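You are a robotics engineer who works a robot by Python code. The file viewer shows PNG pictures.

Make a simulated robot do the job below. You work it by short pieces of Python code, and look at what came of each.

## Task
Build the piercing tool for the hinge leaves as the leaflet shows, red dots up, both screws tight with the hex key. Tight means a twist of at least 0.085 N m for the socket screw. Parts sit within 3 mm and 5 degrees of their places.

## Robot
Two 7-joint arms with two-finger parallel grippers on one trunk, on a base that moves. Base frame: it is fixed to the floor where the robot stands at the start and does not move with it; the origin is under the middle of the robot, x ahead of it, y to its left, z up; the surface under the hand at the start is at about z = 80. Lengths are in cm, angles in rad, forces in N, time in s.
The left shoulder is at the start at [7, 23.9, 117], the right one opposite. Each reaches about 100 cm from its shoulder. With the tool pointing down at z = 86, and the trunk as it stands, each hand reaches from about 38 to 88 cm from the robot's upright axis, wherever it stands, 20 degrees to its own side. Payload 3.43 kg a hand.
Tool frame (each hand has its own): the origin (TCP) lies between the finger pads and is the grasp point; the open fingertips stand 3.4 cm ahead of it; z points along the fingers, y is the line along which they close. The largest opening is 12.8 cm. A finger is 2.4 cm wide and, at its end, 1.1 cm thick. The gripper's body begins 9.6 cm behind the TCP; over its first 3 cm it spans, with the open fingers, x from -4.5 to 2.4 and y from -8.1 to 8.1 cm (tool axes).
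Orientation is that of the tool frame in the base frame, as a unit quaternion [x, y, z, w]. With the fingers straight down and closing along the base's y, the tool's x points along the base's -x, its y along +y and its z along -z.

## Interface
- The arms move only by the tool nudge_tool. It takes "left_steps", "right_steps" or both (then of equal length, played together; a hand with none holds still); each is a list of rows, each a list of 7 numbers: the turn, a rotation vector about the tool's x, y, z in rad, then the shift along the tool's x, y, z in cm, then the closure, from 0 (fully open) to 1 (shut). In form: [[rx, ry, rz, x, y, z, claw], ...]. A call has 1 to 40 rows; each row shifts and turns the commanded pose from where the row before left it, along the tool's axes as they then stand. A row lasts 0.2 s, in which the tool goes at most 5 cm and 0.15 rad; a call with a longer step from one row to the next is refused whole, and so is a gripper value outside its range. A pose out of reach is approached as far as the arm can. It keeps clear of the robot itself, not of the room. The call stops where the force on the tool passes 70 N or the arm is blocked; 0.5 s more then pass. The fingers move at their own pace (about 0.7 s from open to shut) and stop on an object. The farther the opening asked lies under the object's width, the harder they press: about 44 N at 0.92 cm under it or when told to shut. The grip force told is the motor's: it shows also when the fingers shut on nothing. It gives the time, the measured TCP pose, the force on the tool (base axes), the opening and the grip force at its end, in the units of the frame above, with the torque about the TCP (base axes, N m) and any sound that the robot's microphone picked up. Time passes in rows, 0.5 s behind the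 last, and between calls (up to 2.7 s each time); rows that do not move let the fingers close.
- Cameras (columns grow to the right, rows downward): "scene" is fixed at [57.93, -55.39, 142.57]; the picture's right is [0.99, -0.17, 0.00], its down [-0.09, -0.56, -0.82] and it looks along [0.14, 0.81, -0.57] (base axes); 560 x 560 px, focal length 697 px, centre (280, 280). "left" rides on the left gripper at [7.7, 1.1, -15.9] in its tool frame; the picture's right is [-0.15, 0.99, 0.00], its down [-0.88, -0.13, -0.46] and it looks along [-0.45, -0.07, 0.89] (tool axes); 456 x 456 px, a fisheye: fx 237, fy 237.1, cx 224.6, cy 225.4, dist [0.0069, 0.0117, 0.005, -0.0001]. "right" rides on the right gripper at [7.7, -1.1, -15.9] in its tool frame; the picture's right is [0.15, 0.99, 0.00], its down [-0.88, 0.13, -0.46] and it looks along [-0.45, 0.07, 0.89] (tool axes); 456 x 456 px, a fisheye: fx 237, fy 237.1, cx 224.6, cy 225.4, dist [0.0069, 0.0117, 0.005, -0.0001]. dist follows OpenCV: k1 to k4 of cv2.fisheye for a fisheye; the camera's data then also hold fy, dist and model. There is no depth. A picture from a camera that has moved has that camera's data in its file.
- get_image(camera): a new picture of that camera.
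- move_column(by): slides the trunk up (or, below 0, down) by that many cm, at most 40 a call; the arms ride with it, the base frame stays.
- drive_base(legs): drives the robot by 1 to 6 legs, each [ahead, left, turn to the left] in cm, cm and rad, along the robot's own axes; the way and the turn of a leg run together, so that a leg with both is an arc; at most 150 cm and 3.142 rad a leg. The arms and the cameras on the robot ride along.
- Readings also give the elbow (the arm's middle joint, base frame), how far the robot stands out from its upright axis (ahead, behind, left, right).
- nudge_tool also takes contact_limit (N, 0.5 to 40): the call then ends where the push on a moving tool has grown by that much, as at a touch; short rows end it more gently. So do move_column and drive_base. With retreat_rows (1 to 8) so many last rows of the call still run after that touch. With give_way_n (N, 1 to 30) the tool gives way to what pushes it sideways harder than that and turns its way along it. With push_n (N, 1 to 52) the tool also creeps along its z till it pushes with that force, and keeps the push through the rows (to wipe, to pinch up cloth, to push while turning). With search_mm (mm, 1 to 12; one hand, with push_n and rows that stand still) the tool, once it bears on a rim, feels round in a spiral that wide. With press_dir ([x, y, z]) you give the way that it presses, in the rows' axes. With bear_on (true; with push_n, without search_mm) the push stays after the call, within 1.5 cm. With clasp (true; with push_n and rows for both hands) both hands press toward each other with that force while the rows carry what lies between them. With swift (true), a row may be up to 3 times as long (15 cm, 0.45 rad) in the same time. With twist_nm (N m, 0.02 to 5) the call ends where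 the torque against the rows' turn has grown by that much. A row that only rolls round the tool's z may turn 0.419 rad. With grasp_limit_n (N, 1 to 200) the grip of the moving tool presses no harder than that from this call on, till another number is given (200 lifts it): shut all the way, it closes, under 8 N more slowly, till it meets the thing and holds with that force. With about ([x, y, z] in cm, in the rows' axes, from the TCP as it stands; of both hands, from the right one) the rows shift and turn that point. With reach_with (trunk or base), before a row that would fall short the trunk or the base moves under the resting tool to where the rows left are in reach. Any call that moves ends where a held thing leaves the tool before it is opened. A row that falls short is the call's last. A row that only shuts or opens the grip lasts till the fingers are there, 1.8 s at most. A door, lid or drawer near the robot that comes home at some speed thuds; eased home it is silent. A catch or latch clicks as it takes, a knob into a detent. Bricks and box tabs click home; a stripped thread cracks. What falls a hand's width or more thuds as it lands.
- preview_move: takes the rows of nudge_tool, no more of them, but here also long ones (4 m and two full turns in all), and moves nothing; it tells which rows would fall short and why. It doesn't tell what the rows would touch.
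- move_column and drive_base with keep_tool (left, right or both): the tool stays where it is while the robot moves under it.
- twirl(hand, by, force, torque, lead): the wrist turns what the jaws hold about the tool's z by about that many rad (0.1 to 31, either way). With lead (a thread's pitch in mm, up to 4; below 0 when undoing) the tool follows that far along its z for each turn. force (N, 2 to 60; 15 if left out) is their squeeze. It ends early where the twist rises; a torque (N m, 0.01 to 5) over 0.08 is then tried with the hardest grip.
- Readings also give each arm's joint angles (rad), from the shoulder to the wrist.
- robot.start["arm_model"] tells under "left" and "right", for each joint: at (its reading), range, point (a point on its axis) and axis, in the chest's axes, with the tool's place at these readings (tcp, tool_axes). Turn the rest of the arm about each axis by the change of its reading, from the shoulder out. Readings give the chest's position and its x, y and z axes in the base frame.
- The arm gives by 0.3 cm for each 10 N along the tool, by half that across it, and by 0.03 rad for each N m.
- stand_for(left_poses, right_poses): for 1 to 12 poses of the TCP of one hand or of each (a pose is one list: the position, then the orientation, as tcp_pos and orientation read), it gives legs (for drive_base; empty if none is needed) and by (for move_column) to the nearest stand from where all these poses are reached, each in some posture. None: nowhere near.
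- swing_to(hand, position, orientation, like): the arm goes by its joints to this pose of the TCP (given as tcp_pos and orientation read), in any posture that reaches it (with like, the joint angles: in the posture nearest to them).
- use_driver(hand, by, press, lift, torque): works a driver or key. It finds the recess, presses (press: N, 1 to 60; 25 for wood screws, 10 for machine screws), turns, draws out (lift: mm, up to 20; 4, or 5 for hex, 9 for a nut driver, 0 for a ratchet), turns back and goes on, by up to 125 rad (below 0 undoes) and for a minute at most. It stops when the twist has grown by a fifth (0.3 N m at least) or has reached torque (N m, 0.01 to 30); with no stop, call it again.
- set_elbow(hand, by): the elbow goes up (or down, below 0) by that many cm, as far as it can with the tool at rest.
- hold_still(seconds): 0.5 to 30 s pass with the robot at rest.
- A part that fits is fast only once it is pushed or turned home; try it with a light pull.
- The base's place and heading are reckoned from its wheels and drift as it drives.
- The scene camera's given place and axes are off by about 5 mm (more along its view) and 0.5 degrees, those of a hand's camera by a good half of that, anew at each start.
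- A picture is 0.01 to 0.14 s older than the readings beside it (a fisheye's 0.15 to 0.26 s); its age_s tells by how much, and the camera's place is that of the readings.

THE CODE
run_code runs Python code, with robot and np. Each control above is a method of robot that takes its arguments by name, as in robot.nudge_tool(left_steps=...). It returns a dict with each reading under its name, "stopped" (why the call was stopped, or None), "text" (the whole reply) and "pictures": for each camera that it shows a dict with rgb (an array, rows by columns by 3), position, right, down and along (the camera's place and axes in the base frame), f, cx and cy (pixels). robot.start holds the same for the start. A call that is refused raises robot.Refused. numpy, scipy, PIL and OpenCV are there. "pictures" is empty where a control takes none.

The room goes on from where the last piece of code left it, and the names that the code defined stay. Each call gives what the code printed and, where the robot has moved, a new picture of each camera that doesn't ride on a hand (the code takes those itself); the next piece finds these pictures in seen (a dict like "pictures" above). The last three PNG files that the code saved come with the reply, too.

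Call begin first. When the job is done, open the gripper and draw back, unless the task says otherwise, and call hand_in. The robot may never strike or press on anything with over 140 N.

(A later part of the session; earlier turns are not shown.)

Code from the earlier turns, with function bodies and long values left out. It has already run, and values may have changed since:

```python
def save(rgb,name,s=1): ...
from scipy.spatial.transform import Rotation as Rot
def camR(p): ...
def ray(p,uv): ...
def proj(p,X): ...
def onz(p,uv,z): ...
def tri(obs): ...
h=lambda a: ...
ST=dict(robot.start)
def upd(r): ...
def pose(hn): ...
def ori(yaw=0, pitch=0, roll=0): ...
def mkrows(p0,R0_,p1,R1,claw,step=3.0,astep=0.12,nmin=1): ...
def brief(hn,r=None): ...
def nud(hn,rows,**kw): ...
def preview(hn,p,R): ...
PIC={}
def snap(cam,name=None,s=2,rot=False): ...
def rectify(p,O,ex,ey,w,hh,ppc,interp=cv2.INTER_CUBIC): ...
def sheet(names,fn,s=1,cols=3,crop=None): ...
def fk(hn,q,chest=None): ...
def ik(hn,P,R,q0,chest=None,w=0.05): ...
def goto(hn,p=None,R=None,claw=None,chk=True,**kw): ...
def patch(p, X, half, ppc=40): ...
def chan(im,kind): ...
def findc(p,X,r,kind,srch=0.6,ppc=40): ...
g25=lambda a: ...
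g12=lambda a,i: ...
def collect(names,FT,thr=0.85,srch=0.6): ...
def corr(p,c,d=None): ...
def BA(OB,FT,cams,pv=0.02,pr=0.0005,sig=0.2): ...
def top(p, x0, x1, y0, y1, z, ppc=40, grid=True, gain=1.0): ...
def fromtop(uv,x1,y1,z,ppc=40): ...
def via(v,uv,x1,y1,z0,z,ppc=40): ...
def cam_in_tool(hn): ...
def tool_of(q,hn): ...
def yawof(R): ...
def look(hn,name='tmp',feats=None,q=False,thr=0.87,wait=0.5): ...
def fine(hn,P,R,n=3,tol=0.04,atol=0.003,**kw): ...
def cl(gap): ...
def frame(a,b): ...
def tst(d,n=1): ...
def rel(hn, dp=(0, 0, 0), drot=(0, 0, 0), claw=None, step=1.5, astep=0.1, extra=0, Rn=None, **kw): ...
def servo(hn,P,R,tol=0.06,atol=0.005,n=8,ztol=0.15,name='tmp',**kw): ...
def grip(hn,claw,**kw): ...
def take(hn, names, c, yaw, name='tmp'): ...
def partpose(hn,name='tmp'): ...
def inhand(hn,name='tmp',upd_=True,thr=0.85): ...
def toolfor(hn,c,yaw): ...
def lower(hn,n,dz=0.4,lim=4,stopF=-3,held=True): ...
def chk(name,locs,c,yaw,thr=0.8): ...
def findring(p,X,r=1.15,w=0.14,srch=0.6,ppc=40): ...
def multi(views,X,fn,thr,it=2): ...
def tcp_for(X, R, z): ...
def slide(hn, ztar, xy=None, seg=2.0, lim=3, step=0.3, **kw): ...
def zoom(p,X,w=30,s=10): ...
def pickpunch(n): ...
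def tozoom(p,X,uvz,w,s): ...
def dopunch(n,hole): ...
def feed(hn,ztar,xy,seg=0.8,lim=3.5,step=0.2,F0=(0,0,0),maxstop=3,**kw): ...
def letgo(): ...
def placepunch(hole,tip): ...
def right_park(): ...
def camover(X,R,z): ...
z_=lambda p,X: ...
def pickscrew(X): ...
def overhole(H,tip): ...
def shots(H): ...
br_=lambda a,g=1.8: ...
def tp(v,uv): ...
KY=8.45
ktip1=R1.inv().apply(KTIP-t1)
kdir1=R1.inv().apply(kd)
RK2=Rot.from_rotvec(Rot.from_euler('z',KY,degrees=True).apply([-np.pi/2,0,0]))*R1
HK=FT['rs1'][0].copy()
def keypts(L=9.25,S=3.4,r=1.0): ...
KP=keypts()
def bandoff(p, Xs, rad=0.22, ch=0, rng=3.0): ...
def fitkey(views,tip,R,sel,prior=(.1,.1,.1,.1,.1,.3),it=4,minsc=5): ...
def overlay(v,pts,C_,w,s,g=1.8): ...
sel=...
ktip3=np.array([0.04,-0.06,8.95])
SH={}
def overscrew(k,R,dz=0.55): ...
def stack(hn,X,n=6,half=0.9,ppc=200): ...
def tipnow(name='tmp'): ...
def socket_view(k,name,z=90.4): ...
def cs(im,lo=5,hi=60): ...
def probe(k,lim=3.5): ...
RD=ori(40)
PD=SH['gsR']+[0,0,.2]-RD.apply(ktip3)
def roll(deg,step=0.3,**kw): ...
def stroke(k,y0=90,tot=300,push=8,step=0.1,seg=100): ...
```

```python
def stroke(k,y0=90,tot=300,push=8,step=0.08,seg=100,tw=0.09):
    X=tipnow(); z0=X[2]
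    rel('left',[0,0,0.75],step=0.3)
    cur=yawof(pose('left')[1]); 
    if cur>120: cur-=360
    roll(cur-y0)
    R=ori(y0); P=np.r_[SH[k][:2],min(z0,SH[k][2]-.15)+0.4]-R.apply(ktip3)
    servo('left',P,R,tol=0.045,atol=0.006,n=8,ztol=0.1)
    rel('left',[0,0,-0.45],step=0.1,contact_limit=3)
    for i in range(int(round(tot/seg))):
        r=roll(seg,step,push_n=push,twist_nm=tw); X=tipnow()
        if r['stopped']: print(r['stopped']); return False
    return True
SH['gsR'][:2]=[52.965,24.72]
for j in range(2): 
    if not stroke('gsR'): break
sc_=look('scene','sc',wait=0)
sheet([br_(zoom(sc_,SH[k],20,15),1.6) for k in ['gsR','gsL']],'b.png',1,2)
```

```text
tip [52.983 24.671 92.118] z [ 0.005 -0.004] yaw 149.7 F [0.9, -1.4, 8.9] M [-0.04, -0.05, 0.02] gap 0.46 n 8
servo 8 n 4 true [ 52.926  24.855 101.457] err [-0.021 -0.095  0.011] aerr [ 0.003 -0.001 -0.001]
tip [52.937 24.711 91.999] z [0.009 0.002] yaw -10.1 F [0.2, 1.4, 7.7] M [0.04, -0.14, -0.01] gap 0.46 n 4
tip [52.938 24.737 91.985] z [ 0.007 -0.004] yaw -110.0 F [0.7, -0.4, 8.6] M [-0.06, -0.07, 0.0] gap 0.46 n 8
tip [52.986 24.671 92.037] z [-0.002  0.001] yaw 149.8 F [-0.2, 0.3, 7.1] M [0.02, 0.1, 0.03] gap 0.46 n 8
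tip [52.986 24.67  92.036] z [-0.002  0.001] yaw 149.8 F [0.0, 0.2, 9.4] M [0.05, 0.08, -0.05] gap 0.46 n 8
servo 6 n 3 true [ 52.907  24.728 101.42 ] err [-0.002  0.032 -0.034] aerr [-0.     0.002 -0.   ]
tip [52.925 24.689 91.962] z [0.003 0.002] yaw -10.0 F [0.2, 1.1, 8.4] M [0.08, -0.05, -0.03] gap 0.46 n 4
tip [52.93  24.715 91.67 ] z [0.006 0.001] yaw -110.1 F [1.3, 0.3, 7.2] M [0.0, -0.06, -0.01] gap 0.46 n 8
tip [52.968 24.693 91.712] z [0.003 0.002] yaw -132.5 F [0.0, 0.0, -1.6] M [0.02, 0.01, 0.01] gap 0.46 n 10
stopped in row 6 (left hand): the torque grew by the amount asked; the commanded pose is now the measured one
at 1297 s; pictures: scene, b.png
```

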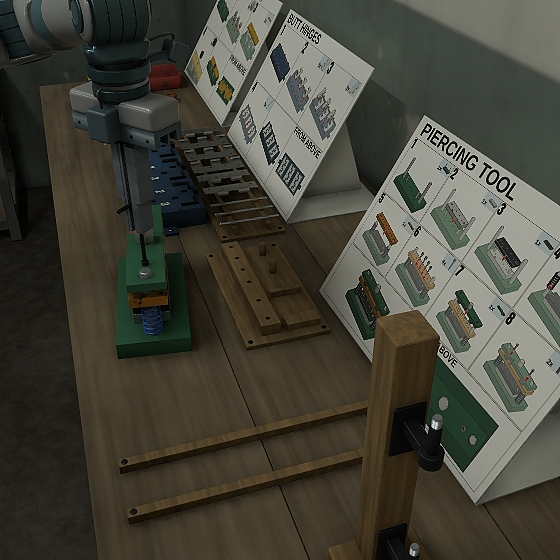

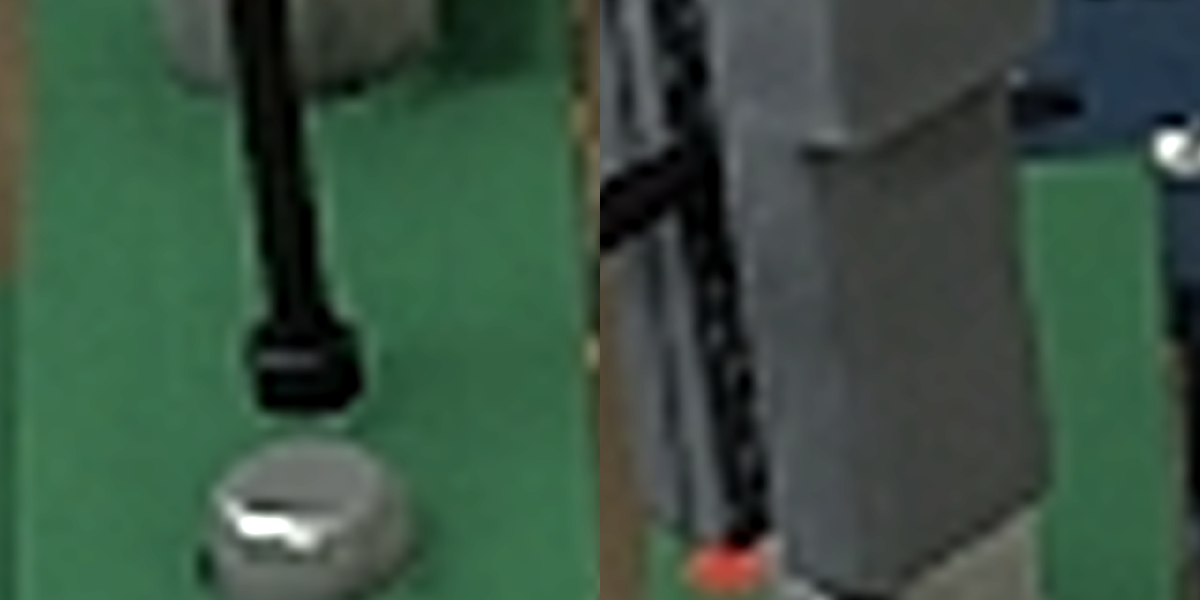

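```python
def torque(n=8):
    M=[];F=[]
    for i in range(n):
        r=upd(robot.hold_still(seconds=0.5)); M.append(r['left_moment']);F.append(r['left_wrist_force'])
        if 'sound' in r['text'] or 'heard' in r['text']: print(r['text'])
    M=np.array(M); return M.mean(0),M[:,2].std()/np.sqrt(n-1),np.mean(F,0)
def tighten(target=0.16,nmax=14,step=1.0):
    for i in range(nmax):
        r=nud('left',[[0,0,np.radians(step)/2,0,0,0,1.0]]*2)
        ex=[k for k in r if k not in robot.start and 'mean force' not in k and 'joints allow' not in k]
        M,se,F=torque(6); print('yaw %.1f'%yawof(pose('left')[1]),'j7',ST['left_joint angles'][6],'M',M,'se %.3f'%se,'F',F,'gap',ST['left_finger_gap'],r['stopped'],{k:r[k] for k in ex})
        if M[2]>target: return True
    return False
print(torque())
rel('left',[0,0,-0.2],extra=2); print(torque())
tighten(); X=tipnow()
```

```text
(array([ 0.024, -0.002,  0.013]), np.float64(0.008813544770895047), array([ 0.012,  0.113, -0.625]))
(array([-0.056,  0.045,  0.019]), np.float64(0.007891564212137268), array([-0.162, -0.675,  4.3  ]))
yaw -133.3 j7 -1.133 M [-0.048  0.037  0.022] se 0.010 F [-0.483 -0.567  4.167] gap 0.46 None {}
yaw -134.2 j7 -1.148 M [-0.043  0.043  0.055] se 0.007 F [-0.5   -0.817  4.333] gap 0.46 None {}
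yaw -135.1 j7 -1.159 M [-0.018  0.055  0.04 ] se 0.009 F [-0.133  0.1    6.95 ] gap 0.46 None {}
yaw -136.3 j7 -1.18 M [-0.06   0.118  0.038] se 0.006 F [-1.183 -0.75   4.3  ] gap 0.46 None {}
yaw -137.4 j7 -1.199 M [0.057 0.107 0.055] se 0.011 F [-0.883  0.683  6.65 ] gap 0.46 None {}
yaw -138.4 j7 -1.216 M [0.028 0.168 0.063] se 0.006 F [-1.567  1.267  4.483] gap 0.46 None {}
yaw -139.3 j7 -1.232 M [0.033 0.033 0.037] se 0.011 F [-0.017  0.733  4.217] gap 0.46 None {}
yaw -140.4 j7 -1.25 M [-0.087  0.04   0.05 ] se 0.010 F [-0.517 -1.233  4.083] gap 0.46 None {}
yaw -141.2 j7 -1.265 M [-0.07  -0.03   0.038] se 0.011 F [ 1.    -0.633  3.85 ] gap 0.46 None {}
yaw -142.1 j7 -1.288 M [-0.092  0.032  0.025] se 0.003 F [-0.4   -1.267  4.067] gap 0.46 None {}
yaw -143.2 j7 -1.3 M [-0.038  0.045  0.05 ] se 0.011 F [-0.233 -0.283  4.5  ] gap 0.46 None {}
yaw -144.1 j7 -1.312 M [-0.007 -0.07   0.045] se 0.006 F [1.417 0.067 3.917] gap 0.46 None {}
yaw -145.1 j7 -1.33 M [0.013 0.035 0.058] se 0.007 F [-0.167  0.333  4.517] gap 0.46 None {}
yaw -146.2 j7 -1.353 M [-0.008  0.173  0.032] se 0.010 F [-1.817  0.017  6.75 ] gap 0.46 None {}
tip [52.967 24.716 91.679] z [0.003 0.003] yaw -146.2 F [-1.5, -0.3, 7.0] M [-0.04, 0.12, 0.03] gap 0.46 n 11
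at 1359 s; pictures: scene
```

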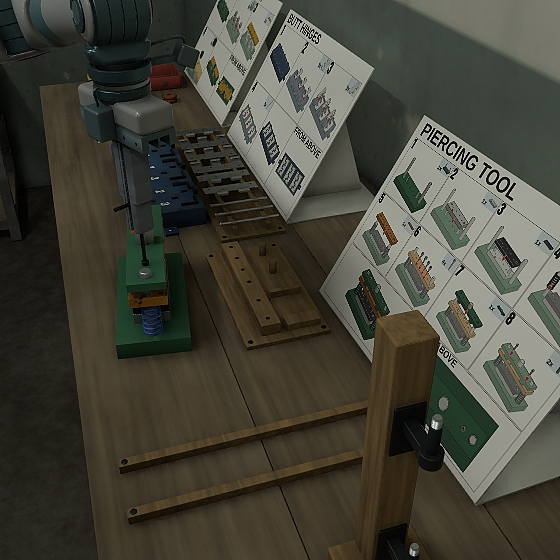

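```python
tighten(0.15,nmax=16,step=3.0); X=tipnow()
```

```text
yaw -149.1 j7 -1.401 M [-0.003  0.042  0.05 ] se 0.005 F [-0.2    0.683  6.35 ] gap 0.46 None {}
yaw -152.3 j7 -1.457 M [0.005 0.032 0.073] se 0.009 F [0.533 0.083 4.3  ] gap 0.46 None {}
yaw -155.3 j7 -1.51 M [-0.005  0.038  0.078] se 0.017 F [-0.4    0.1    4.333] gap 0.46 None {}
yaw -158.2 j7 -1.559 M [0.01  0.068 0.082] se 0.013 F [0.033 0.583 4.467] gap 0.46 None {}
yaw -161.5 j7 -1.613 M [0.023 0.078 0.118] se 0.009 F [-0.133  0.867  4.917] gap 0.46 None {}
yaw -164.3 j7 -1.658 M [ 0.037 -0.012  0.088] se 0.019 F [1.017 0.583 4.683] gap 0.46 None {}
yaw -167.3 j7 -1.717 M [0.05  0.073 0.107] se 0.011 F [-0.45   0.533  4.933] gap 0.46 None {}
yaw -170.2 j7 -1.768 M [0.062 0.118 0.093] se 0.015 F [-0.7    0.2    4.683] gap 0.46 None {}
yaw -173.2 j7 -1.822 M [-0.035  0.098  0.1  ] se 0.012 F [-0.65 -0.45  4.3 ] gap 0.46 None {}
yaw -176.2 j7 -1.873 M [-0.01   0.115  0.092] se 0.009 F [-0.533 -0.4    6.383] gap 0.46 None {}
yaw -179.1 j7 -1.927 M [ 0.033 -0.102  0.097] se 0.012 F [ 1.767 -0.233  4.333] gap 0.46 None {}
yaw 177.8 j7 -1.981 M [-0.015  0.027  0.132] se 0.014 F [ 0.55  -1.067  4.233] gap 0.46 None {}
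yaw 174.8 j7 -2.032 M [0.05  0.057 0.15 ] se 0.014 F [0.267 0.8   5.033] gap 0.46 None {}
yaw 171.9 j7 -2.082 M [0.127 0.023 0.177] se 0.011 F [0.583 1.7   2.4  ] gap 0.46 None {}
tip [52.989 24.669 91.721] z [0.004 0.   ] yaw 171.9 F [-0.4, 0.0, 2.1] M [0.12, 0.05, 0.16] gap 0.46 n 9
at 1414 s; pictures: scene
```

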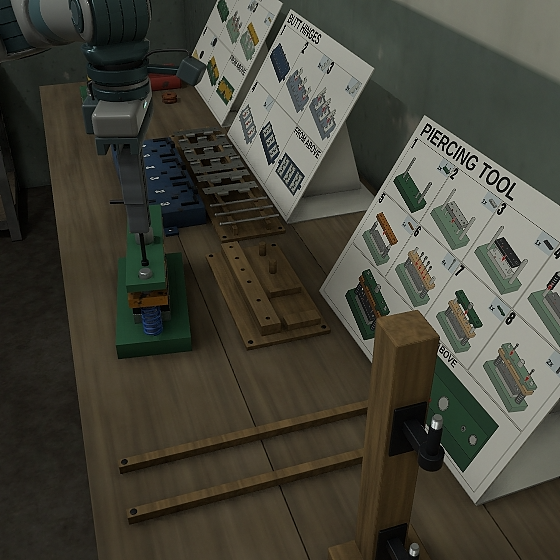

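```python
print(torque(12))
def unwind():
    for i in range(12):
        nud('left',[[0,0,-np.radians(1.0),0,0,0,1.0]])
        M,se,F=torque(4); print('yaw %.1f'%yawof(pose('left')[1]),'M',M,'F',F)
        if M[2]<0.03: break
unwind()
r=rel('left',[0,0,1.5],step=0.15,contact_limit=12); print(r['stopped']); X=tipnow(); print(torque(10))
```

```text
(array([0.116, 0.017, 0.136]), np.float64(0.005429762723390704), array([0.367, 1.258, 2.442]))
yaw 172.3 M [0.08  0.122 0.068] F [-1.825  1.     4.825]
yaw 173.6 M [0.05  0.045 0.035] F [0.025 0.75  4.95 ]
yaw 174.6 M [ 0.122 -0.003  0.033] F [-0.35   1.225  4.425]
yaw 175.6 M [ 0.13  -0.015 -0.002] F [0.   1.25 4.85]
None
tip [53.045 24.717 93.127] z [ 0.002 -0.001] yaw 175.5 F [0.3, -0.5, -0.3] M [0.01, 0.0, 0.02] gap 0.46 n 9
(array([-0.008,  0.01 ,  0.003]), np.float64(0.005587684871413403), array([-0.15,  0.17, -0.13]))
at 1439 s; pictures: scene
```

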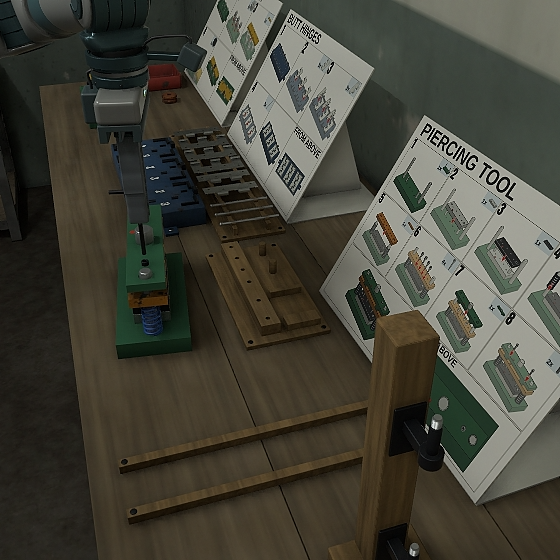

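```python
rel('left',[0,0,3.2],step=1)
roll(-184.5+0)
SH['gsL']=np.array([52.915,36.92,92.35])
PD=overscrew('gsL',ori(0),dz=0.3); print(ST['left_joint angles'])
def stroke(k,y0=95,tot=300,push=8,step=0.08,seg=100,tw=0.09,zc=None):
    X=tipnow(); z0=X[2] if zc is None else zc
    rel('left',[0,0,0.75],step=0.3)
    cur=yawof(pose('left')[1]); 
    if cur>120: cur-=360
    roll(cur-y0)
    R=ori(y0); P=np.r_[SH[k][:2],min(z0,SH[k][2]-.1)+0.4]-R.apply(ktip3)
    servo('left',P,R,tol=0.045,atol=0.006,n=10,ztol=0.1)
    rel('left',[0,0,-0.45],step=0.1,contact_limit=3)
    for i in range(int(round(tot/seg))):
        r=roll(seg,step,push_n=push,twist_nm=tw); X=tipnow()
        if r['stopped']: print(r['stopped']); return False
    return True
stroke('gsL'); print(ST['left_joint angles'])
```

```text
servo 10 n 4 true [ 52.923  37.035 101.607] err [ 0.032 -0.055 -0.007] aerr [-0.    -0.     0.003]
['rk1', 'PR', 'Gr4', 'ru1']
[1.822, 1.101, -1.658, 1.979, 1.728, -1.649, 0.874]
tip [52.881 36.975 92.658] z [-0.  0.] yaw -0.2 F [0.2, 0.1, 0.1] M [0.0, -0.03, 0.01] gap 0.46 n 4
servo 1 n 8 true [ 52.841  36.941 101.64 ] err [ 0.011  0.014 -0.04 ] aerr [ 0.001 -0.001 -0.005]
tip [52.935 36.99  92.394] z [0.007 0.004] yaw -5.1 F [1.9, -0.3, 7.1] M [0.02, -0.15, 0.01] gap 0.46 n 4
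tip [52.911 36.921 92.325] z [ 0.009 -0.002] yaw -105.0 F [0.6, -1.3, 8.2] M [-0.08, -0.05, -0.02] gap 0.46 n 9
tip [52.974 36.884 92.25 ] z [ 0.004 -0.004] yaw 154.9 F [1.4, -1.6, 7.9] M [-0.12, -0.09, 0.03] gap 0.46 n 10
[1.59, 1.098, -1.358, 1.983, 1.669, -1.77, -2.684]
at 1481 s; pictures: scene, b.png
```

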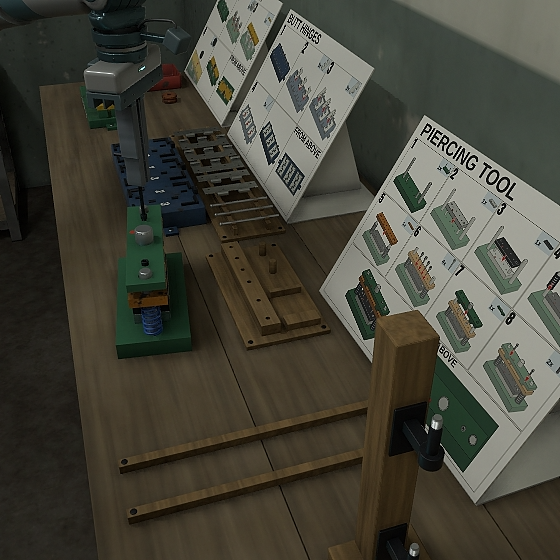

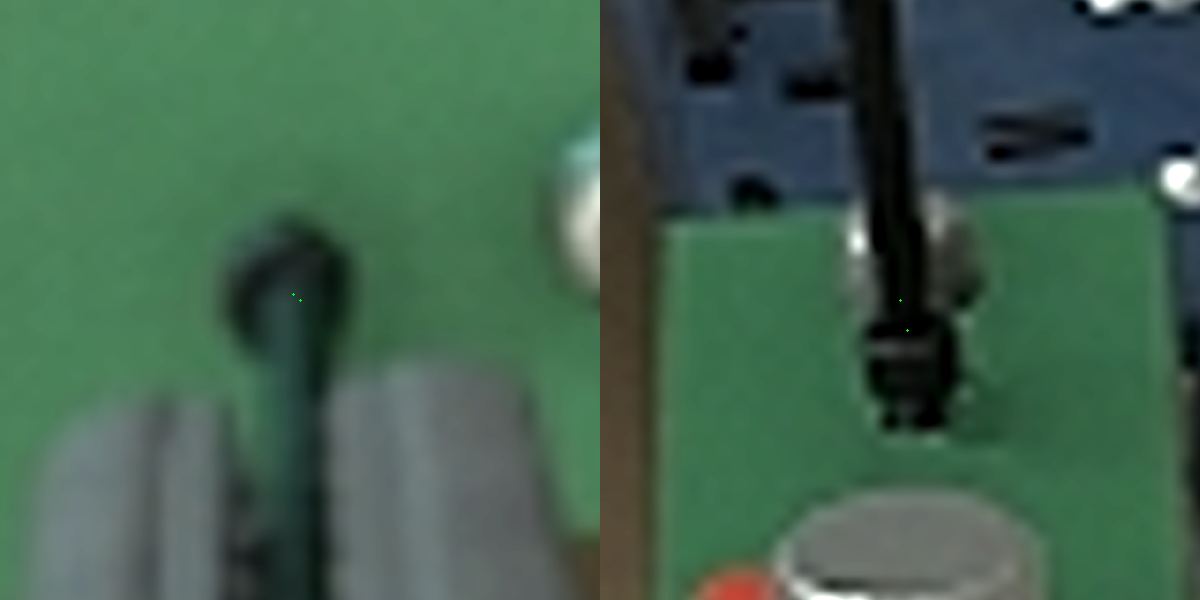

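```python
SH['gsL'][:2]=[52.94,36.915]
for j in range(6): 
    if not stroke('gsL'): break
print(ST['left_joint angles'])
sc_=look('scene','sc',wait=0)
sheet([br_(zoom(sc_,SH[k],20,15),1.6) for k in ['gsR','gsL']],'b.png',1,2)
```

```text
tip [52.971 36.884 92.247] z [ 0.004 -0.004] yaw 154.9 F [1.1, -2.0, 7.2] M [-0.13, -0.07, 0.02] gap 0.46 n 10
servo 5 n 8 true [ 52.886  36.985 101.658] err [-0.009 -0.035 -0.061] aerr [-0.002  0.002 -0.002]
tip [52.87  36.906 92.242] z [0.008 0.003] yaw -5.1 F [0.3, 0.2, 6.3] M [-0.04, -0.08, -0.01] gap 0.46 n 4
tip [52.881 36.914 92.2  ] z [0.014 0.004] yaw -105.1 F [1.7, 0.6, 8.8] M [0.12, -0.11, 0.03] gap 0.46 n 9
tip [52.911 36.844 92.125] z [ 0.008 -0.003] yaw 154.5 F [0.6, 0.0, 8.2] M [-0.02, -0.12, 0.01] gap 0.46 n 10
tip [52.89  36.828 92.118] z [ 0.009 -0.002] yaw 154.6 F [1.7, -0.7, 7.9] M [0.02, -0.12, -0.02] gap 0.46 n 11
servo 8 n 8 true [ 52.914  36.924 101.543] err [-0.037  0.025 -0.075] aerr [-0.001 -0.001 -0.003]
tip [52.897 36.928 91.882] z [-0.003 -0.002] yaw -4.9 F [-0.6, -1.4, 0.9] M [-0.12, 0.01, -0.03] gap 0.46 n 4
tip [52.918 36.881 91.805] z [ 0.007 -0.003] yaw -104.9 F [-0.2, -1.8, 8.1] M [-0.16, 0.04, 0.01] gap 0.46 n 9
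tip [52.94  36.888 91.79 ] z [ 0.008 -0.004] yaw 154.8 F [-0.8, -2.3, 8.4] M [-0.17, 0.07, -0.04] gap 0.46 n 10
tip [52.947 36.894 91.798] z [ 0.008 -0.003] yaw 154.8 F [-0.1, -1.7, 7.8] M [-0.17, 0.07, 0.0] gap 0.46 n 10
servo 2 n 8 true [ 52.909  36.946 101.163] err [-0.032  0.003 -0.015] aerr [-0.002 -0.002 -0.001]
tip [52.89  36.925 92.082] z [ 0.007 -0.   ] yaw -5.0 F [0.3, -0.1, 9.1] M [0.0, -0.11, -0.01] gap 0.46 n 4
tip [52.873 36.911 92.036] z [ 0.01  -0.004] yaw -104.7 F [1.9, -1.8, 8.3] M [-0.11, -0.1, -0.02] gap 0.46 n 9
tip [52.921 36.891 91.996] z [ 0.006 -0.005] yaw 154.7 F [0.4, -1.7, 8.0] M [-0.16, -0.01, -0.03] gap 0.46 n 10
tip [52.922 36.893 91.998] z [ 0.006 -0.005] yaw 154.7 F [0.9, -0.9, 8.9] M [-0.15, -0.06, -0.01] gap 0.46 n 10
servo 10 n 8 true [ 52.875  36.959 101.314] err [ 0.002 -0.009  0.035] aerr [ 0.    -0.003  0.001]
tip [52.905 36.897 91.971] z [0.004 0.001] yaw -5.0 F [0.1, 0.4, 7.3] M [0.05, 0.03, 0.02] gap 0.46 n 4
tip [52.902 36.905 91.987] z [0.006 0.001] yaw -105.0 F [-0.9, -0.3, 5.8] M [-0.01, 0.04, 0.01] gap 0.46 n 9
tip [52.917 36.87  91.904] z [ 0.006 -0.   ] yaw 154.9 F [-0.1, 0.0, 6.4] M [0.0, 0.03, 0.0] gap 0.46 n 10
tip [52.918 36.871 91.902] z [ 0.006 -0.   ] yaw 154.9 F [-0.6, -0.4, 6.5] M [0.01, -0.02, -0.03] gap 0.46 n 10
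servo 4 n 8 true [ 52.907  36.939 101.284] err [-0.03   0.01  -0.033] aerr [0.001 0.001 0.004]
tip [52.921 36.863 91.644] z [0.001 0.003] yaw 42.8 F [-0.1, -0.1, -0.4] M [-0.01, 0.02, 0.01] gap 0.46 n 4
stopped in row 13 (left hand): the torque grew by the amount asked; the commanded pose is now the measured one
[1.491, 1.093, -1.274, 1.993, 1.625, -1.789, 1.649]
at 1623 s; pictures: scene, b.png
```

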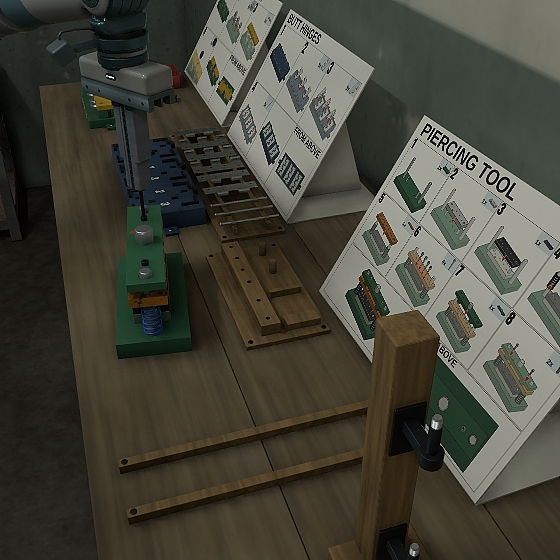

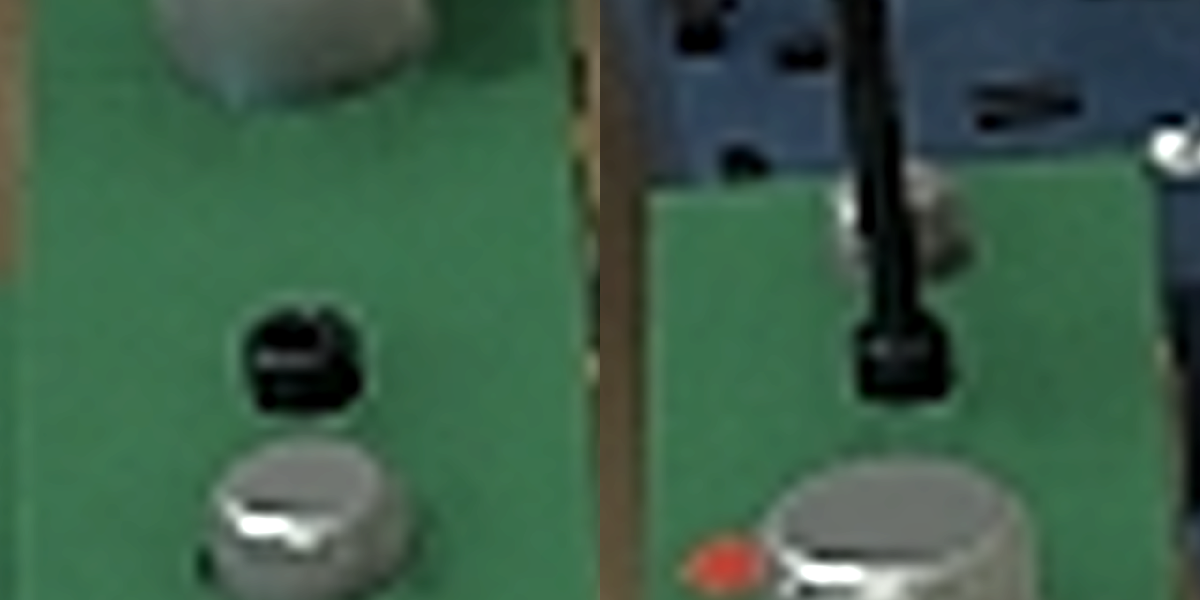

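```python
rel('left',[0,0,-0.2],extra=2); print(torque())
ok=tighten(0.165,nmax=36,step=3.0); X=tipnow(); print(ok,torque(12))
```

```text
(array([0.012, 0.145, 0.022]), np.float64(0.006196196990320525), array([-1.613,  0.237,  4.138]))
yaw 40.0 j7 1.597 M [0.    0.055 0.038] se 0.014 F [-0.567  0.083  3.767] gap 0.46 None {}
yaw 37.0 j7 1.545 M [0.017 0.113 0.045] se 0.016 F [-1.     0.617  4.167] gap 0.46 None {}
yaw 34.1 j7 1.494 M [0.017 0.047 0.038] se 0.006 F [-0.667 -0.017  3.7  ] gap 0.46 None {}
yaw 30.9 j7 1.436 M [0.013 0.045 0.043] se 0.014 F [-0.517  0.417  3.7  ] gap 0.46 None {}
yaw 28.1 j7 1.395 M [0.103 0.005 0.07 ] se 0.012 F [-0.25   1.25   3.833] gap 0.46 None {}
yaw 25.0 j7 1.337 M [0.005 0.058 0.063] se 0.015 F [-0.967  0.5    5.6  ] gap 0.46 None {}
yaw 22.0 j7 1.286 M [-0.002  0.057  0.077] se 0.010 F [-0.85   0.35   3.483] gap 0.46 None {}
yaw 19.0 j7 1.232 M [0.002 0.035 0.07 ] se 0.010 F [-1.15   0.067  3.6  ] gap 0.46 None {}
yaw 16.0 j7 1.182 M [0.022 0.058 0.09 ] se 0.012 F [-1.25   0.617  5.867] gap 0.46 None {}
yaw 13.1 j7 1.134 M [0.103 0.022 0.063] se 0.010 F [-0.65   1.483  4.133] gap 0.46 None {}
yaw 10.2 j7 1.077 M [0.045 0.172 0.1  ] se 0.012 F [-2.583  0.917  4.283] gap 0.46 None {}
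yaw 7.0 j7 1.025 M [0.012 0.043 0.105] se 0.015 F [-0.983  0.633  6.1  ] gap 0.46 None {}
yaw 4.0 j7 0.969 M [-0.062  0.025  0.1  ] se 0.017 F [-1.05  -1.367  3.833] gap 0.46 None {}
yaw 1.1 j7 0.927 M [0.078 0.008 0.11 ] se 0.017 F [-0.533  1.767  4.517] gap 0.46 None {}
yaw -1.8 j7 0.871 M [ 0.025 -0.1    0.097] se 0.014 F [1.217 0.683 3.95 ] gap 0.46 None {}
yaw -4.7 j7 0.822 M [ 0.077 -0.03   0.088] se 0.013 F [0.05  2.067 4.6  ] gap 0.46 None {}
yaw -7.7 j7 0.768 M [-0.018  0.045  0.113] se 0.013 F [-0.617  0.45   4.083] gap 0.46 None {}
yaw -10.8 j7 0.709 M [-0.097  0.032  0.16 ] se 0.016 F [-1.183 -0.983  3.3  ] gap 0.46 None {}
yaw -13.8 j7 0.661 M [-0.057  0.028  0.15 ] se 0.017 F [-0.517 -0.45   4.033] gap 0.46 None {}
yaw -16.9 j7 0.609 M [-0.102 -0.057  0.142] se 0.009 F [ 0.85  -0.2    6.283] gap 0.46 None {}
yaw -19.9 j7 0.552 M [-0.117 -0.053  0.19 ] se 0.006 F [ 0.833 -1.75   3.783] gap 0.46 None {}
tip [52.972 36.882 91.625] z [ 0.012 -0.004] yaw -19.8 F [0.9, -2.1, 3.1] M [-0.19, -0.06, 0.17] gap 0.46 n 6
True (array([-0.158, -0.05 ,  0.136]), np.float64(0.011041130633072216), array([ 0.7  , -1.942,  4.025]))
at 1716 s; pictures: scene
```

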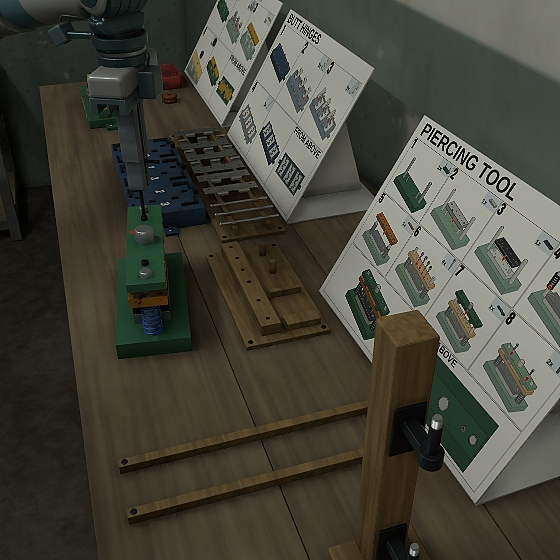

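```python
unwind()
r=rel('left',[0,0,1.5],step=0.15,contact_limit=12); print(r['stopped']); X=tipnow()
rel('left',[0,0,3.2],step=1)
SH['gsR']=np.array([52.965,24.71,92.0])
PD=overscrew('gsR',ori(-60),dz=0.3)
rel('left',[0,0,-0.45],step=0.1,contact_limit=3); X=tipnow()
for i in range(12):
    r=roll(3,0.02,push_n=6,twist_nm=0.09); X=tipnow()
    if X[2]<91.8 or r['stopped']: print(r['stopped']); break
```

```text
yaw -18.9 M [-0.088 -0.045  0.043] F [ 0.4   -0.625  6.475]
yaw -17.9 M [-0.015  0.01   0.03 ] F [ 0.525 -0.05   3.75 ]
yaw -17.0 M [-0.022 -0.085  0.015] F [ 0.95  -0.125  4.225]
None
tip [52.952 36.995 92.82 ] z [0.006 0.001] yaw -17.1 F [0.1, -0.6, 0.1] M [-0.01, 0.0, -0.03] gap 0.46 n 5
servo 3 n 7 true [ 53.055  24.677 101.25 ] err [-0.018  0.029 -0.   ] aerr [-0.002 -0.002 -0.004]
['rk1', 'rk2', 'Gr4', 'ru1', 'ru2', 'ru3', 'ru4']
tip [53.032 24.711 91.942] z [-0.004  0.   ] yaw -59.7 F [-2.0, -0.4, 2.1] M [-0.05, 0.09, 0.02] gap 0.46 n 7
tip [52.971 24.699 91.76 ] z [-0.006  0.004] yaw -63.0 F [-2.9, 1.9, -0.4] M [0.08, 0.2, 0.02] gap 0.46 n 7
None
at 1740 s; pictures: scene, b.png
```

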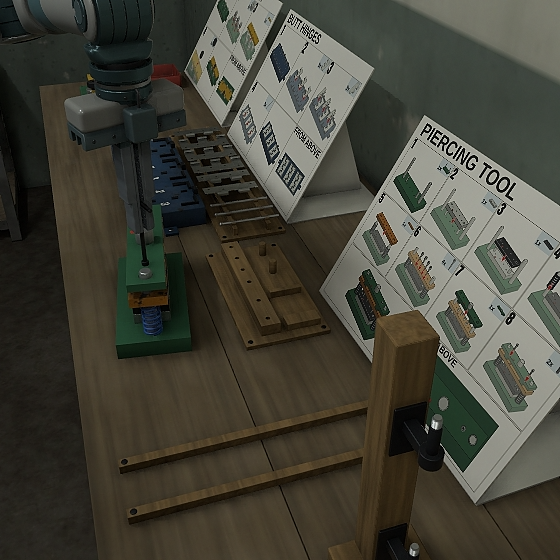

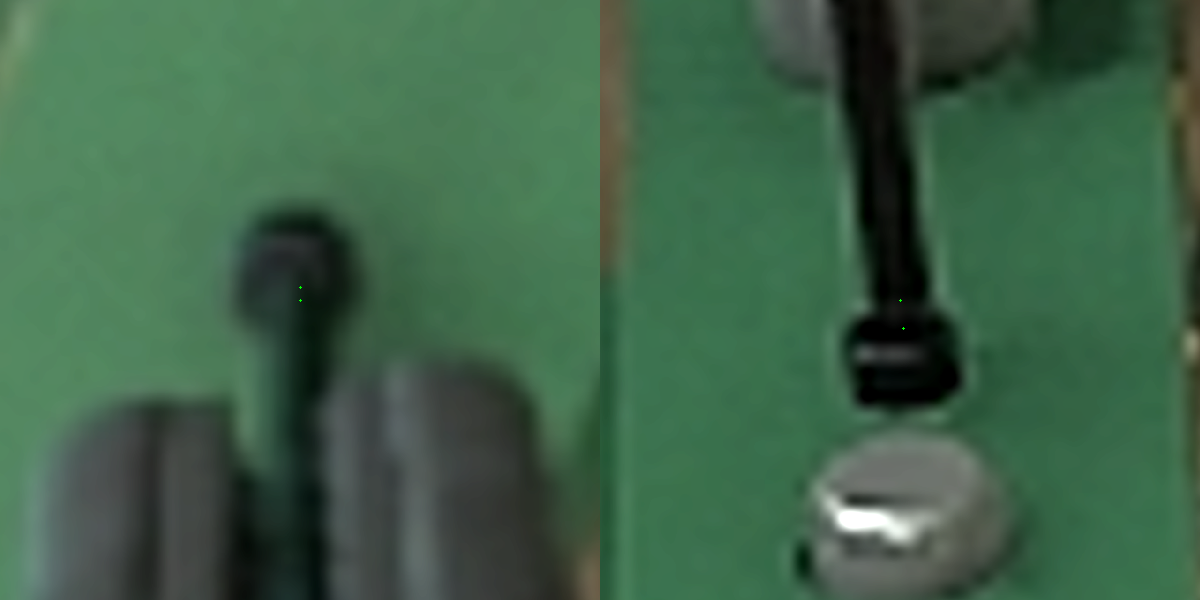

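```python
rel('left',[-0.06,0.04,-0.2],step=0.1,extra=2); X=tipnow()
ok=tighten(0.15,nmax=12,step=1.5); X=tipnow(); print(ok)
```

```text
tip [52.98  24.682 91.634] z [-0.     0.005] yaw -62.9 F [-1.1, 0.7, 3.7] M [0.09, 0.09, -0.03] gap 0.46 n 7
yaw -64.3 j7 0.066 M [-0.022  0.19   0.015] se 0.005 F [-2.367 -0.383  4.517] gap 0.46 None {}
yaw -65.7 j7 0.04 M [-0.037  0.175  0.055] se 0.007 F [-2.267 -0.2    4.75 ] gap 0.46 None {}
yaw -67.2 j7 0.017 M [-0.112  0.047  0.137] se 0.009 F [-1.367 -0.033  4.317] gap 0.46 None {}
yaw -68.7 j7 -0.014 M [-0.082  0.047  0.115] se 0.014 F [-1.25  -0.667  4.8  ] gap 0.46 None {}
yaw -70.2 j7 -0.038 M [-0.098  0.128  0.148] se 0.007 F [-2.633 -0.1    5.033] gap 0.46 None {}
yaw -71.6 j7 -0.063 M [-0.16   0.152  0.162] se 0.009 F [-2.817 -0.85   5.3  ] gap 0.46 None {}
tip [52.983 24.701 91.709] z [-0.006 -0.001] yaw -71.7 F [-2.5, -0.9, 3.8] M [-0.11, 0.11, 0.16] gap 0.46 n 8
True
at 1766 s; pictures: scene
```

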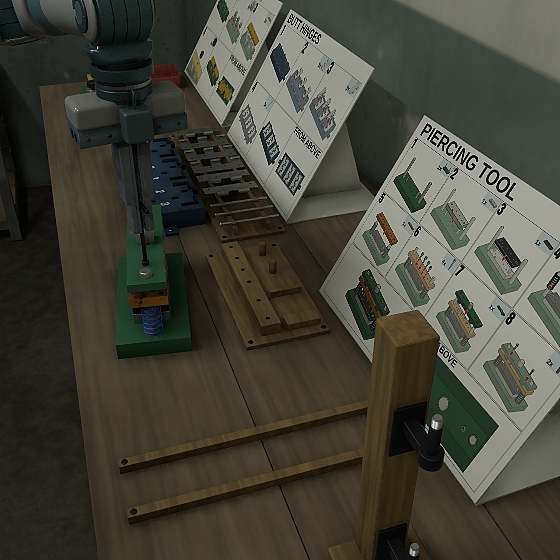

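```python
unwind()
r=rel('left',[0,0,1.5],step=0.15,contact_limit=12); print(r['stopped']); X=tipnow()
rel('left',[0,0,3.5],step=1)
RK3=ori(KY); P=np.array([68.24,26.48,82.44+0.3])-RK3.apply(ktip3)
goto('left',[P[0],P[1],105],RK3,step=2)
goto('left',P+[0,0,1.2],RK3,step=1.5)
p=servo('left',P,RK3,tol=0.035,atol=0.005,n=12,name='g3',ztol=0.1)
sc_=look('scene','sc',wait=0); t,Rt=p['true']; C_=t+Rt.apply(ktip3); pts=np.array([C_,HK])
sheet([overlay('g3',pts,C_,20,15,1.6),overlay('sc',pts,C_,20,15,1.6)],'b.png',1,2)
```

```text
yaw -70.8 M [-0.04   0.112  0.08 ] F [-1.6   -0.15   4.925]
yaw -69.8 M [-0.062  0.105  0.025] F [-1.425 -0.925  5.   ]
None
tip [53.053 24.706 93.033] z [0.    0.001] yaw -69.9 F [0.5, 0.0, -0.7] M [0.02, -0.02, -0.01] gap 0.46 n 8
left t 1778.6 p [ 68.3   26.41 105.35] z [ 0.002 -0.004 -1.   ] yaw 8.60 F [-0.7, -0.5, 0.1] M [-0.03, -0.03, 0.02] gap 0.46 gf 43.8 stop None
left t 1780.9 p [68.27 26.79 92.61] z [ 0.    -0.002 -1.   ] yaw 8.38 F [0.0, -0.2, 0.4] M [0.01, 0.01, -0.01] gap 0.46 gf 44.2 stop None
servo 2 n 10 true [68.288 26.547 91.725] err [-0.017 -0.001 -0.035] aerr [ 0.002  0.001 -0.001]
at 1783 s; pictures: scene, b.png
```

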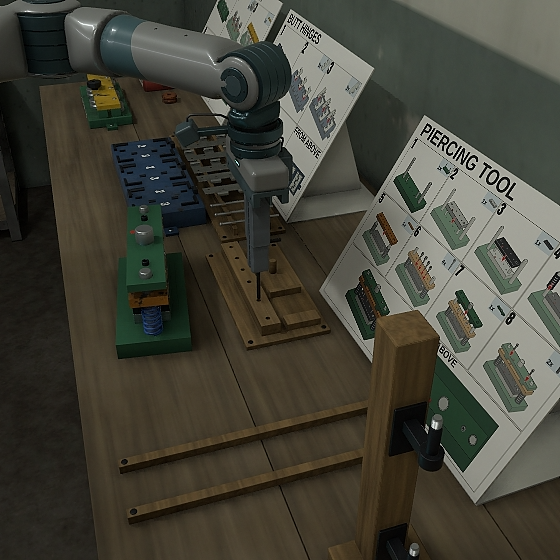

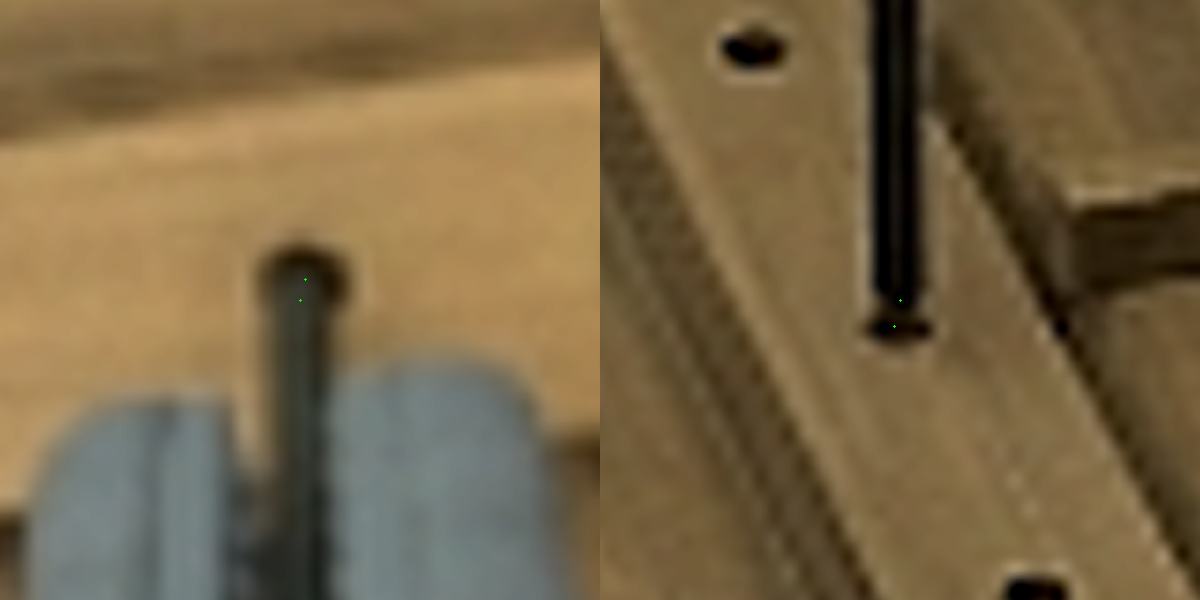

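```python
ok=feed('left',P[2]-2.0,P,seg=0.45,lim=3,maxstop=1); print(ok); assert PIC['tmp']['true'][0][2]<90.0
r=rel('left',[0,0,-0.25],step=0.1,contact_limit=2.5,extra=2); X=tipnow()
grip('left',cl(1.0)); grip('left',cl(3.0))
rel('left',[0,0,6.5],step=0.7,contact_limit=4); brief('left')
grip('left',cl(6)); look('left','k6')
sc_=look('scene','sc',wait=0)
goto('left',[67,21,96],ori(-80),claw=cl(8)); look('left','k7')
kt,kR=fitkey(['k6','k7','sc'],np.array([68.25,26.47,80.6]),Rot.from_euler('z',KY,degrees=True),sel)
pts=kt+kR.apply(KP); C_=HK+[1,0,3.5]
sheet([overlay(v,pts,C_,w,s) for v,w,s in [('k6',75,4),('k7',75,4),('sc',50,6)]],'b.png',1,3)
```

```text
at [68.29  26.539 91.726] F [ 0.3 -0.1 -0.4] M [0.01, 0.01, 0.01] gap 0.46
at [68.227 26.57  91.227] F [-0.9  0.2 -0.2] M [0.02, -0.02, 0.04] gap 0.46
at [68.264 26.537 90.759] F [ 0.3 -1.3  0. ] M [0.03, -0.02, 0.0] gap 0.46
at [68.202 26.498 90.28 ] F [2.2 0.4 0.8] M [0.02, -0.09, 0.03] gap 0.46
at [68.297 26.557 89.787] F [-0.2 -0.2  0.5] M [0.01, -0.03, 0.02] gap 0.46
True
tip [68.284 26.431 80.631] z [ 0.    -0.001] yaw 8.5 F [-0.2, -0.3, 0.2] M [0.02, -0.01, -0.03] gap 0.46 n 10
left t 1794.8 p [68.33 26.34 89.61] z [-0.002 -0.    -1.   ] yaw 8.38 F [0.6, -0.5, 1.1] M [0.0, 0.0, 0.0] gap 1.06 gf 0.1 stop None
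left t 1795.8 p [68.29 26.36 89.41] z [-0.002 -0.    -1.   ] yaw 8.38 F [0.4, -0.7, -0.9] M [0.01, 0.0, -0.01] gap 3.02 gf 0.1 stop None
left t 1799.0 p [68.26 26.34 95.92] z [-0.002 -0.    -1.   ] yaw 8.38 F [0.1, 0.4, 0.8] M [0.01, 0.0, 0.01] gap 3.02 gf 0.0 stop None
left t 1799.9 p [68.33 26.43 95.85] z [-0.004 -0.    -1.   ] yaw 8.49 F [0.8, -0.1, 1.1] M [-0.01, 0.03, 0.0] gap 6.05 gf 0.1 stop None
k6 n 11 rms 0.12 read [68.33 26.43 95.84] true [68.349 26.532 96.106] z [-0.003 -0.001 -1.   ] yaw 8.47
left t 1804.1 p [67.17 20.89 96.12] z [-0.001  0.008 -1.   ] yaw -80.02 F [-0.1, 0.7, -0.1] M [-0.02, -0.02, 0.02] gap 8.04 gf 0.0 stop None
k7 n 10 rms 0.14 read [67.11 20.99 96.31] true [67.147 21.049 96.325] z [-0.001  0.006 -1.   ] yaw -80.08
tip [68.257 26.416 80.709] axis [0.023 0.008 1.   ] short [ 0.989  0.148 -0.024] [('k6', 48, 0.1), ('k7', 45, 0.1), ('sc', 34, 0.05)]
at 1805 s; pictures: scene, b.png
```

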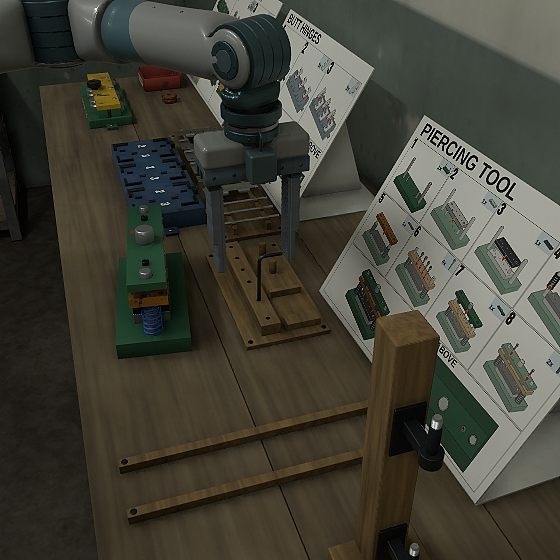

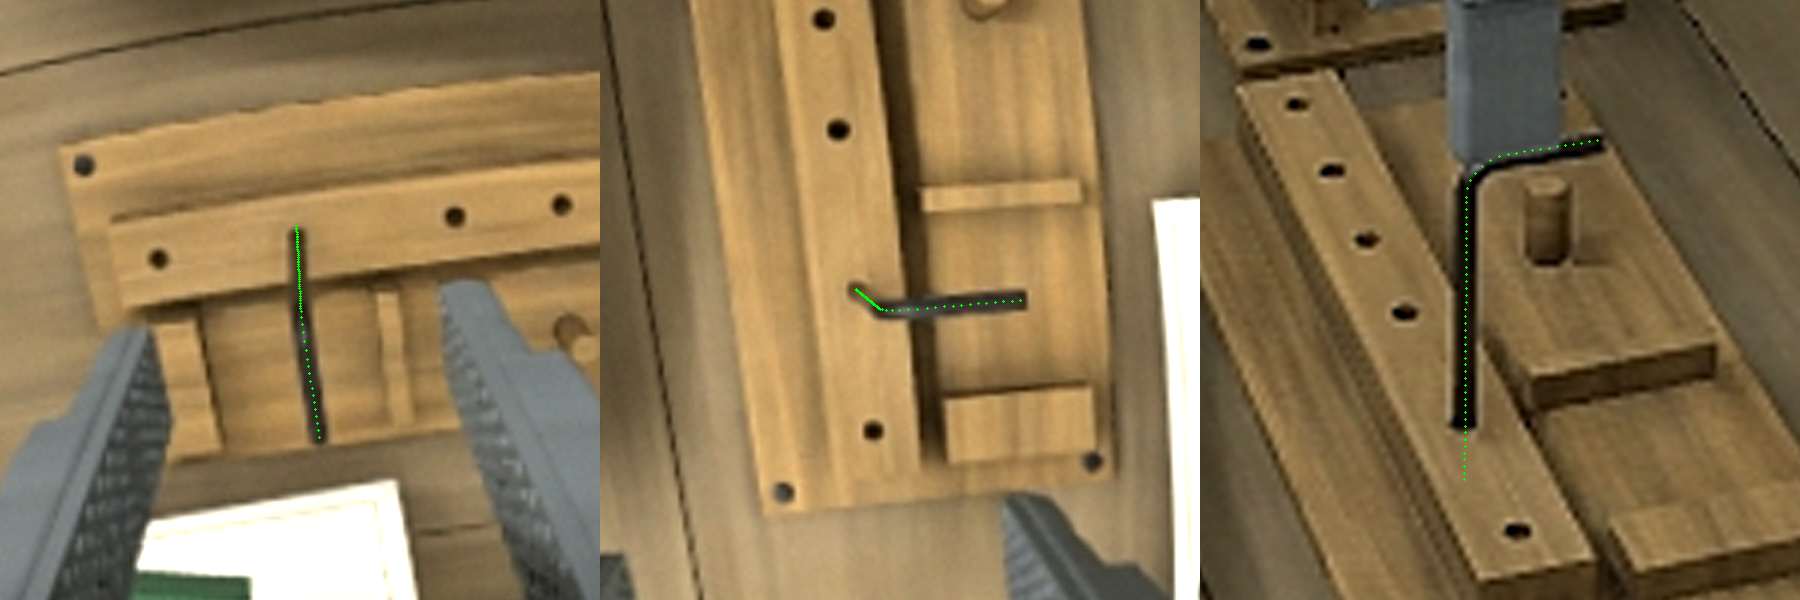

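```python
PK4=np.array([68.29,26.46,80.64])-RK2.apply(ktip1); print(PK4)
back=-RK2.apply([0,0,1])
rel('left',[0,0,5],step=2,claw=cl(2.2))
goto('left',PK4+back*6+[0,0,8],RK2)
goto('left',PK4+back*5,RK2,step=1.5)
servo('left',PK4+back*4,RK2,tol=0.08,atol=0.006)
r=rel('left',-back*4,step=0.5,contact_limit=3); assert not r['stopped']
servo('left',PK4,RK2,tol=0.05,atol=0.007,ztol=0.08,n=6)
grip('left',cl(0.85)); grip('left',1.0)
p=look('left','k10'); t1,R1=p['true']; print('tip in tool',R1.inv().apply(np.array([68.27,26.44,80.62])-t1),ktip1)
r=rel('left',[0,0,2.4],step=0.3,contact_limit=6); brief('left'); assert not r['stopped']
rel('left',[0,0,1],step=1)
p=look('left','k11'); sc_=look('scene','sc',wait=0); t,Rt=p['true']; C_=t+Rt.apply(ktip1)
pts=np.array([C_-Rt.apply(kdir1)*s for s in np.arange(0,4,.3)])
sheet([overlay('k11',pts,C_,40,7,1.6),overlay('sc',pts,C_+[0,0,3],56,5,1.6)],'b.png',1,2)
```

```text
[68.033 28.732 87.419]
left t 1808.6 p [67.2  33.34 99.23] z [ 0.104 -0.757 -0.646] yaw -81.86 F [0.0, 0.8, 0.0] M [-0.02, 0.01, 0.05] gap 2.24 gf 0.0 stop None
left t 1810.3 p [67.66 32.54 90.58] z [ 0.109 -0.752 -0.65 ] yaw -81.88 F [0.5, 0.5, -0.2] M [0.01, -0.02, -0.01] gap 2.24 gf 0.1 stop None
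servo 2 n 5 true [67.64  31.77  90.019] err [-0.04  -0.015 -0.016] aerr [0.002 0.001 0.001]
servo 2 n 3 true [68.049 28.757 87.452] err [-0.016 -0.025 -0.033] aerr [0.003 0.001 0.002]
left t 1818.6 p [68.09 28.58 87.4 ] z [ 0.107 -0.757 -0.644] yaw -81.91 F [0.7, -0.6, 0.1] M [0.01, -0.03, 0.0] gap 0.82 gf 0.0 stop None
left t 1819.6 p [68.07 28.59 87.4 ] z [ 0.107 -0.758 -0.643] yaw -81.80 F [-1.1, 0.3, -0.4] M [-0.04, 0.05, -0.04] gap 0.42 gf 44.1 stop None
k10 n 3 rms 0.07 read [68.07 28.59 87.4 ] true [68.021 28.813 87.448] z [ 0.105 -0.757 -0.645] yaw -81.89
tip in tool [ 3.679 -0.062  6.227] [ 3.699 -0.056  6.124]
left t 1822.3 p [67.84 28.48 89.89] z [ 0.108 -0.757 -0.644] yaw -81.76 F [-0.2, 0.0, -0.4] M [0.02, 0.01, -0.01] gap 0.42 gf 44.2 stop None
k11 n 4 rms 0.06 read [68.13 28.52 90.79] true [68.128 28.723 90.794] z [ 0.107 -0.756 -0.645] yaw -81.80
at 1823 s; pictures: scene, b.png
```

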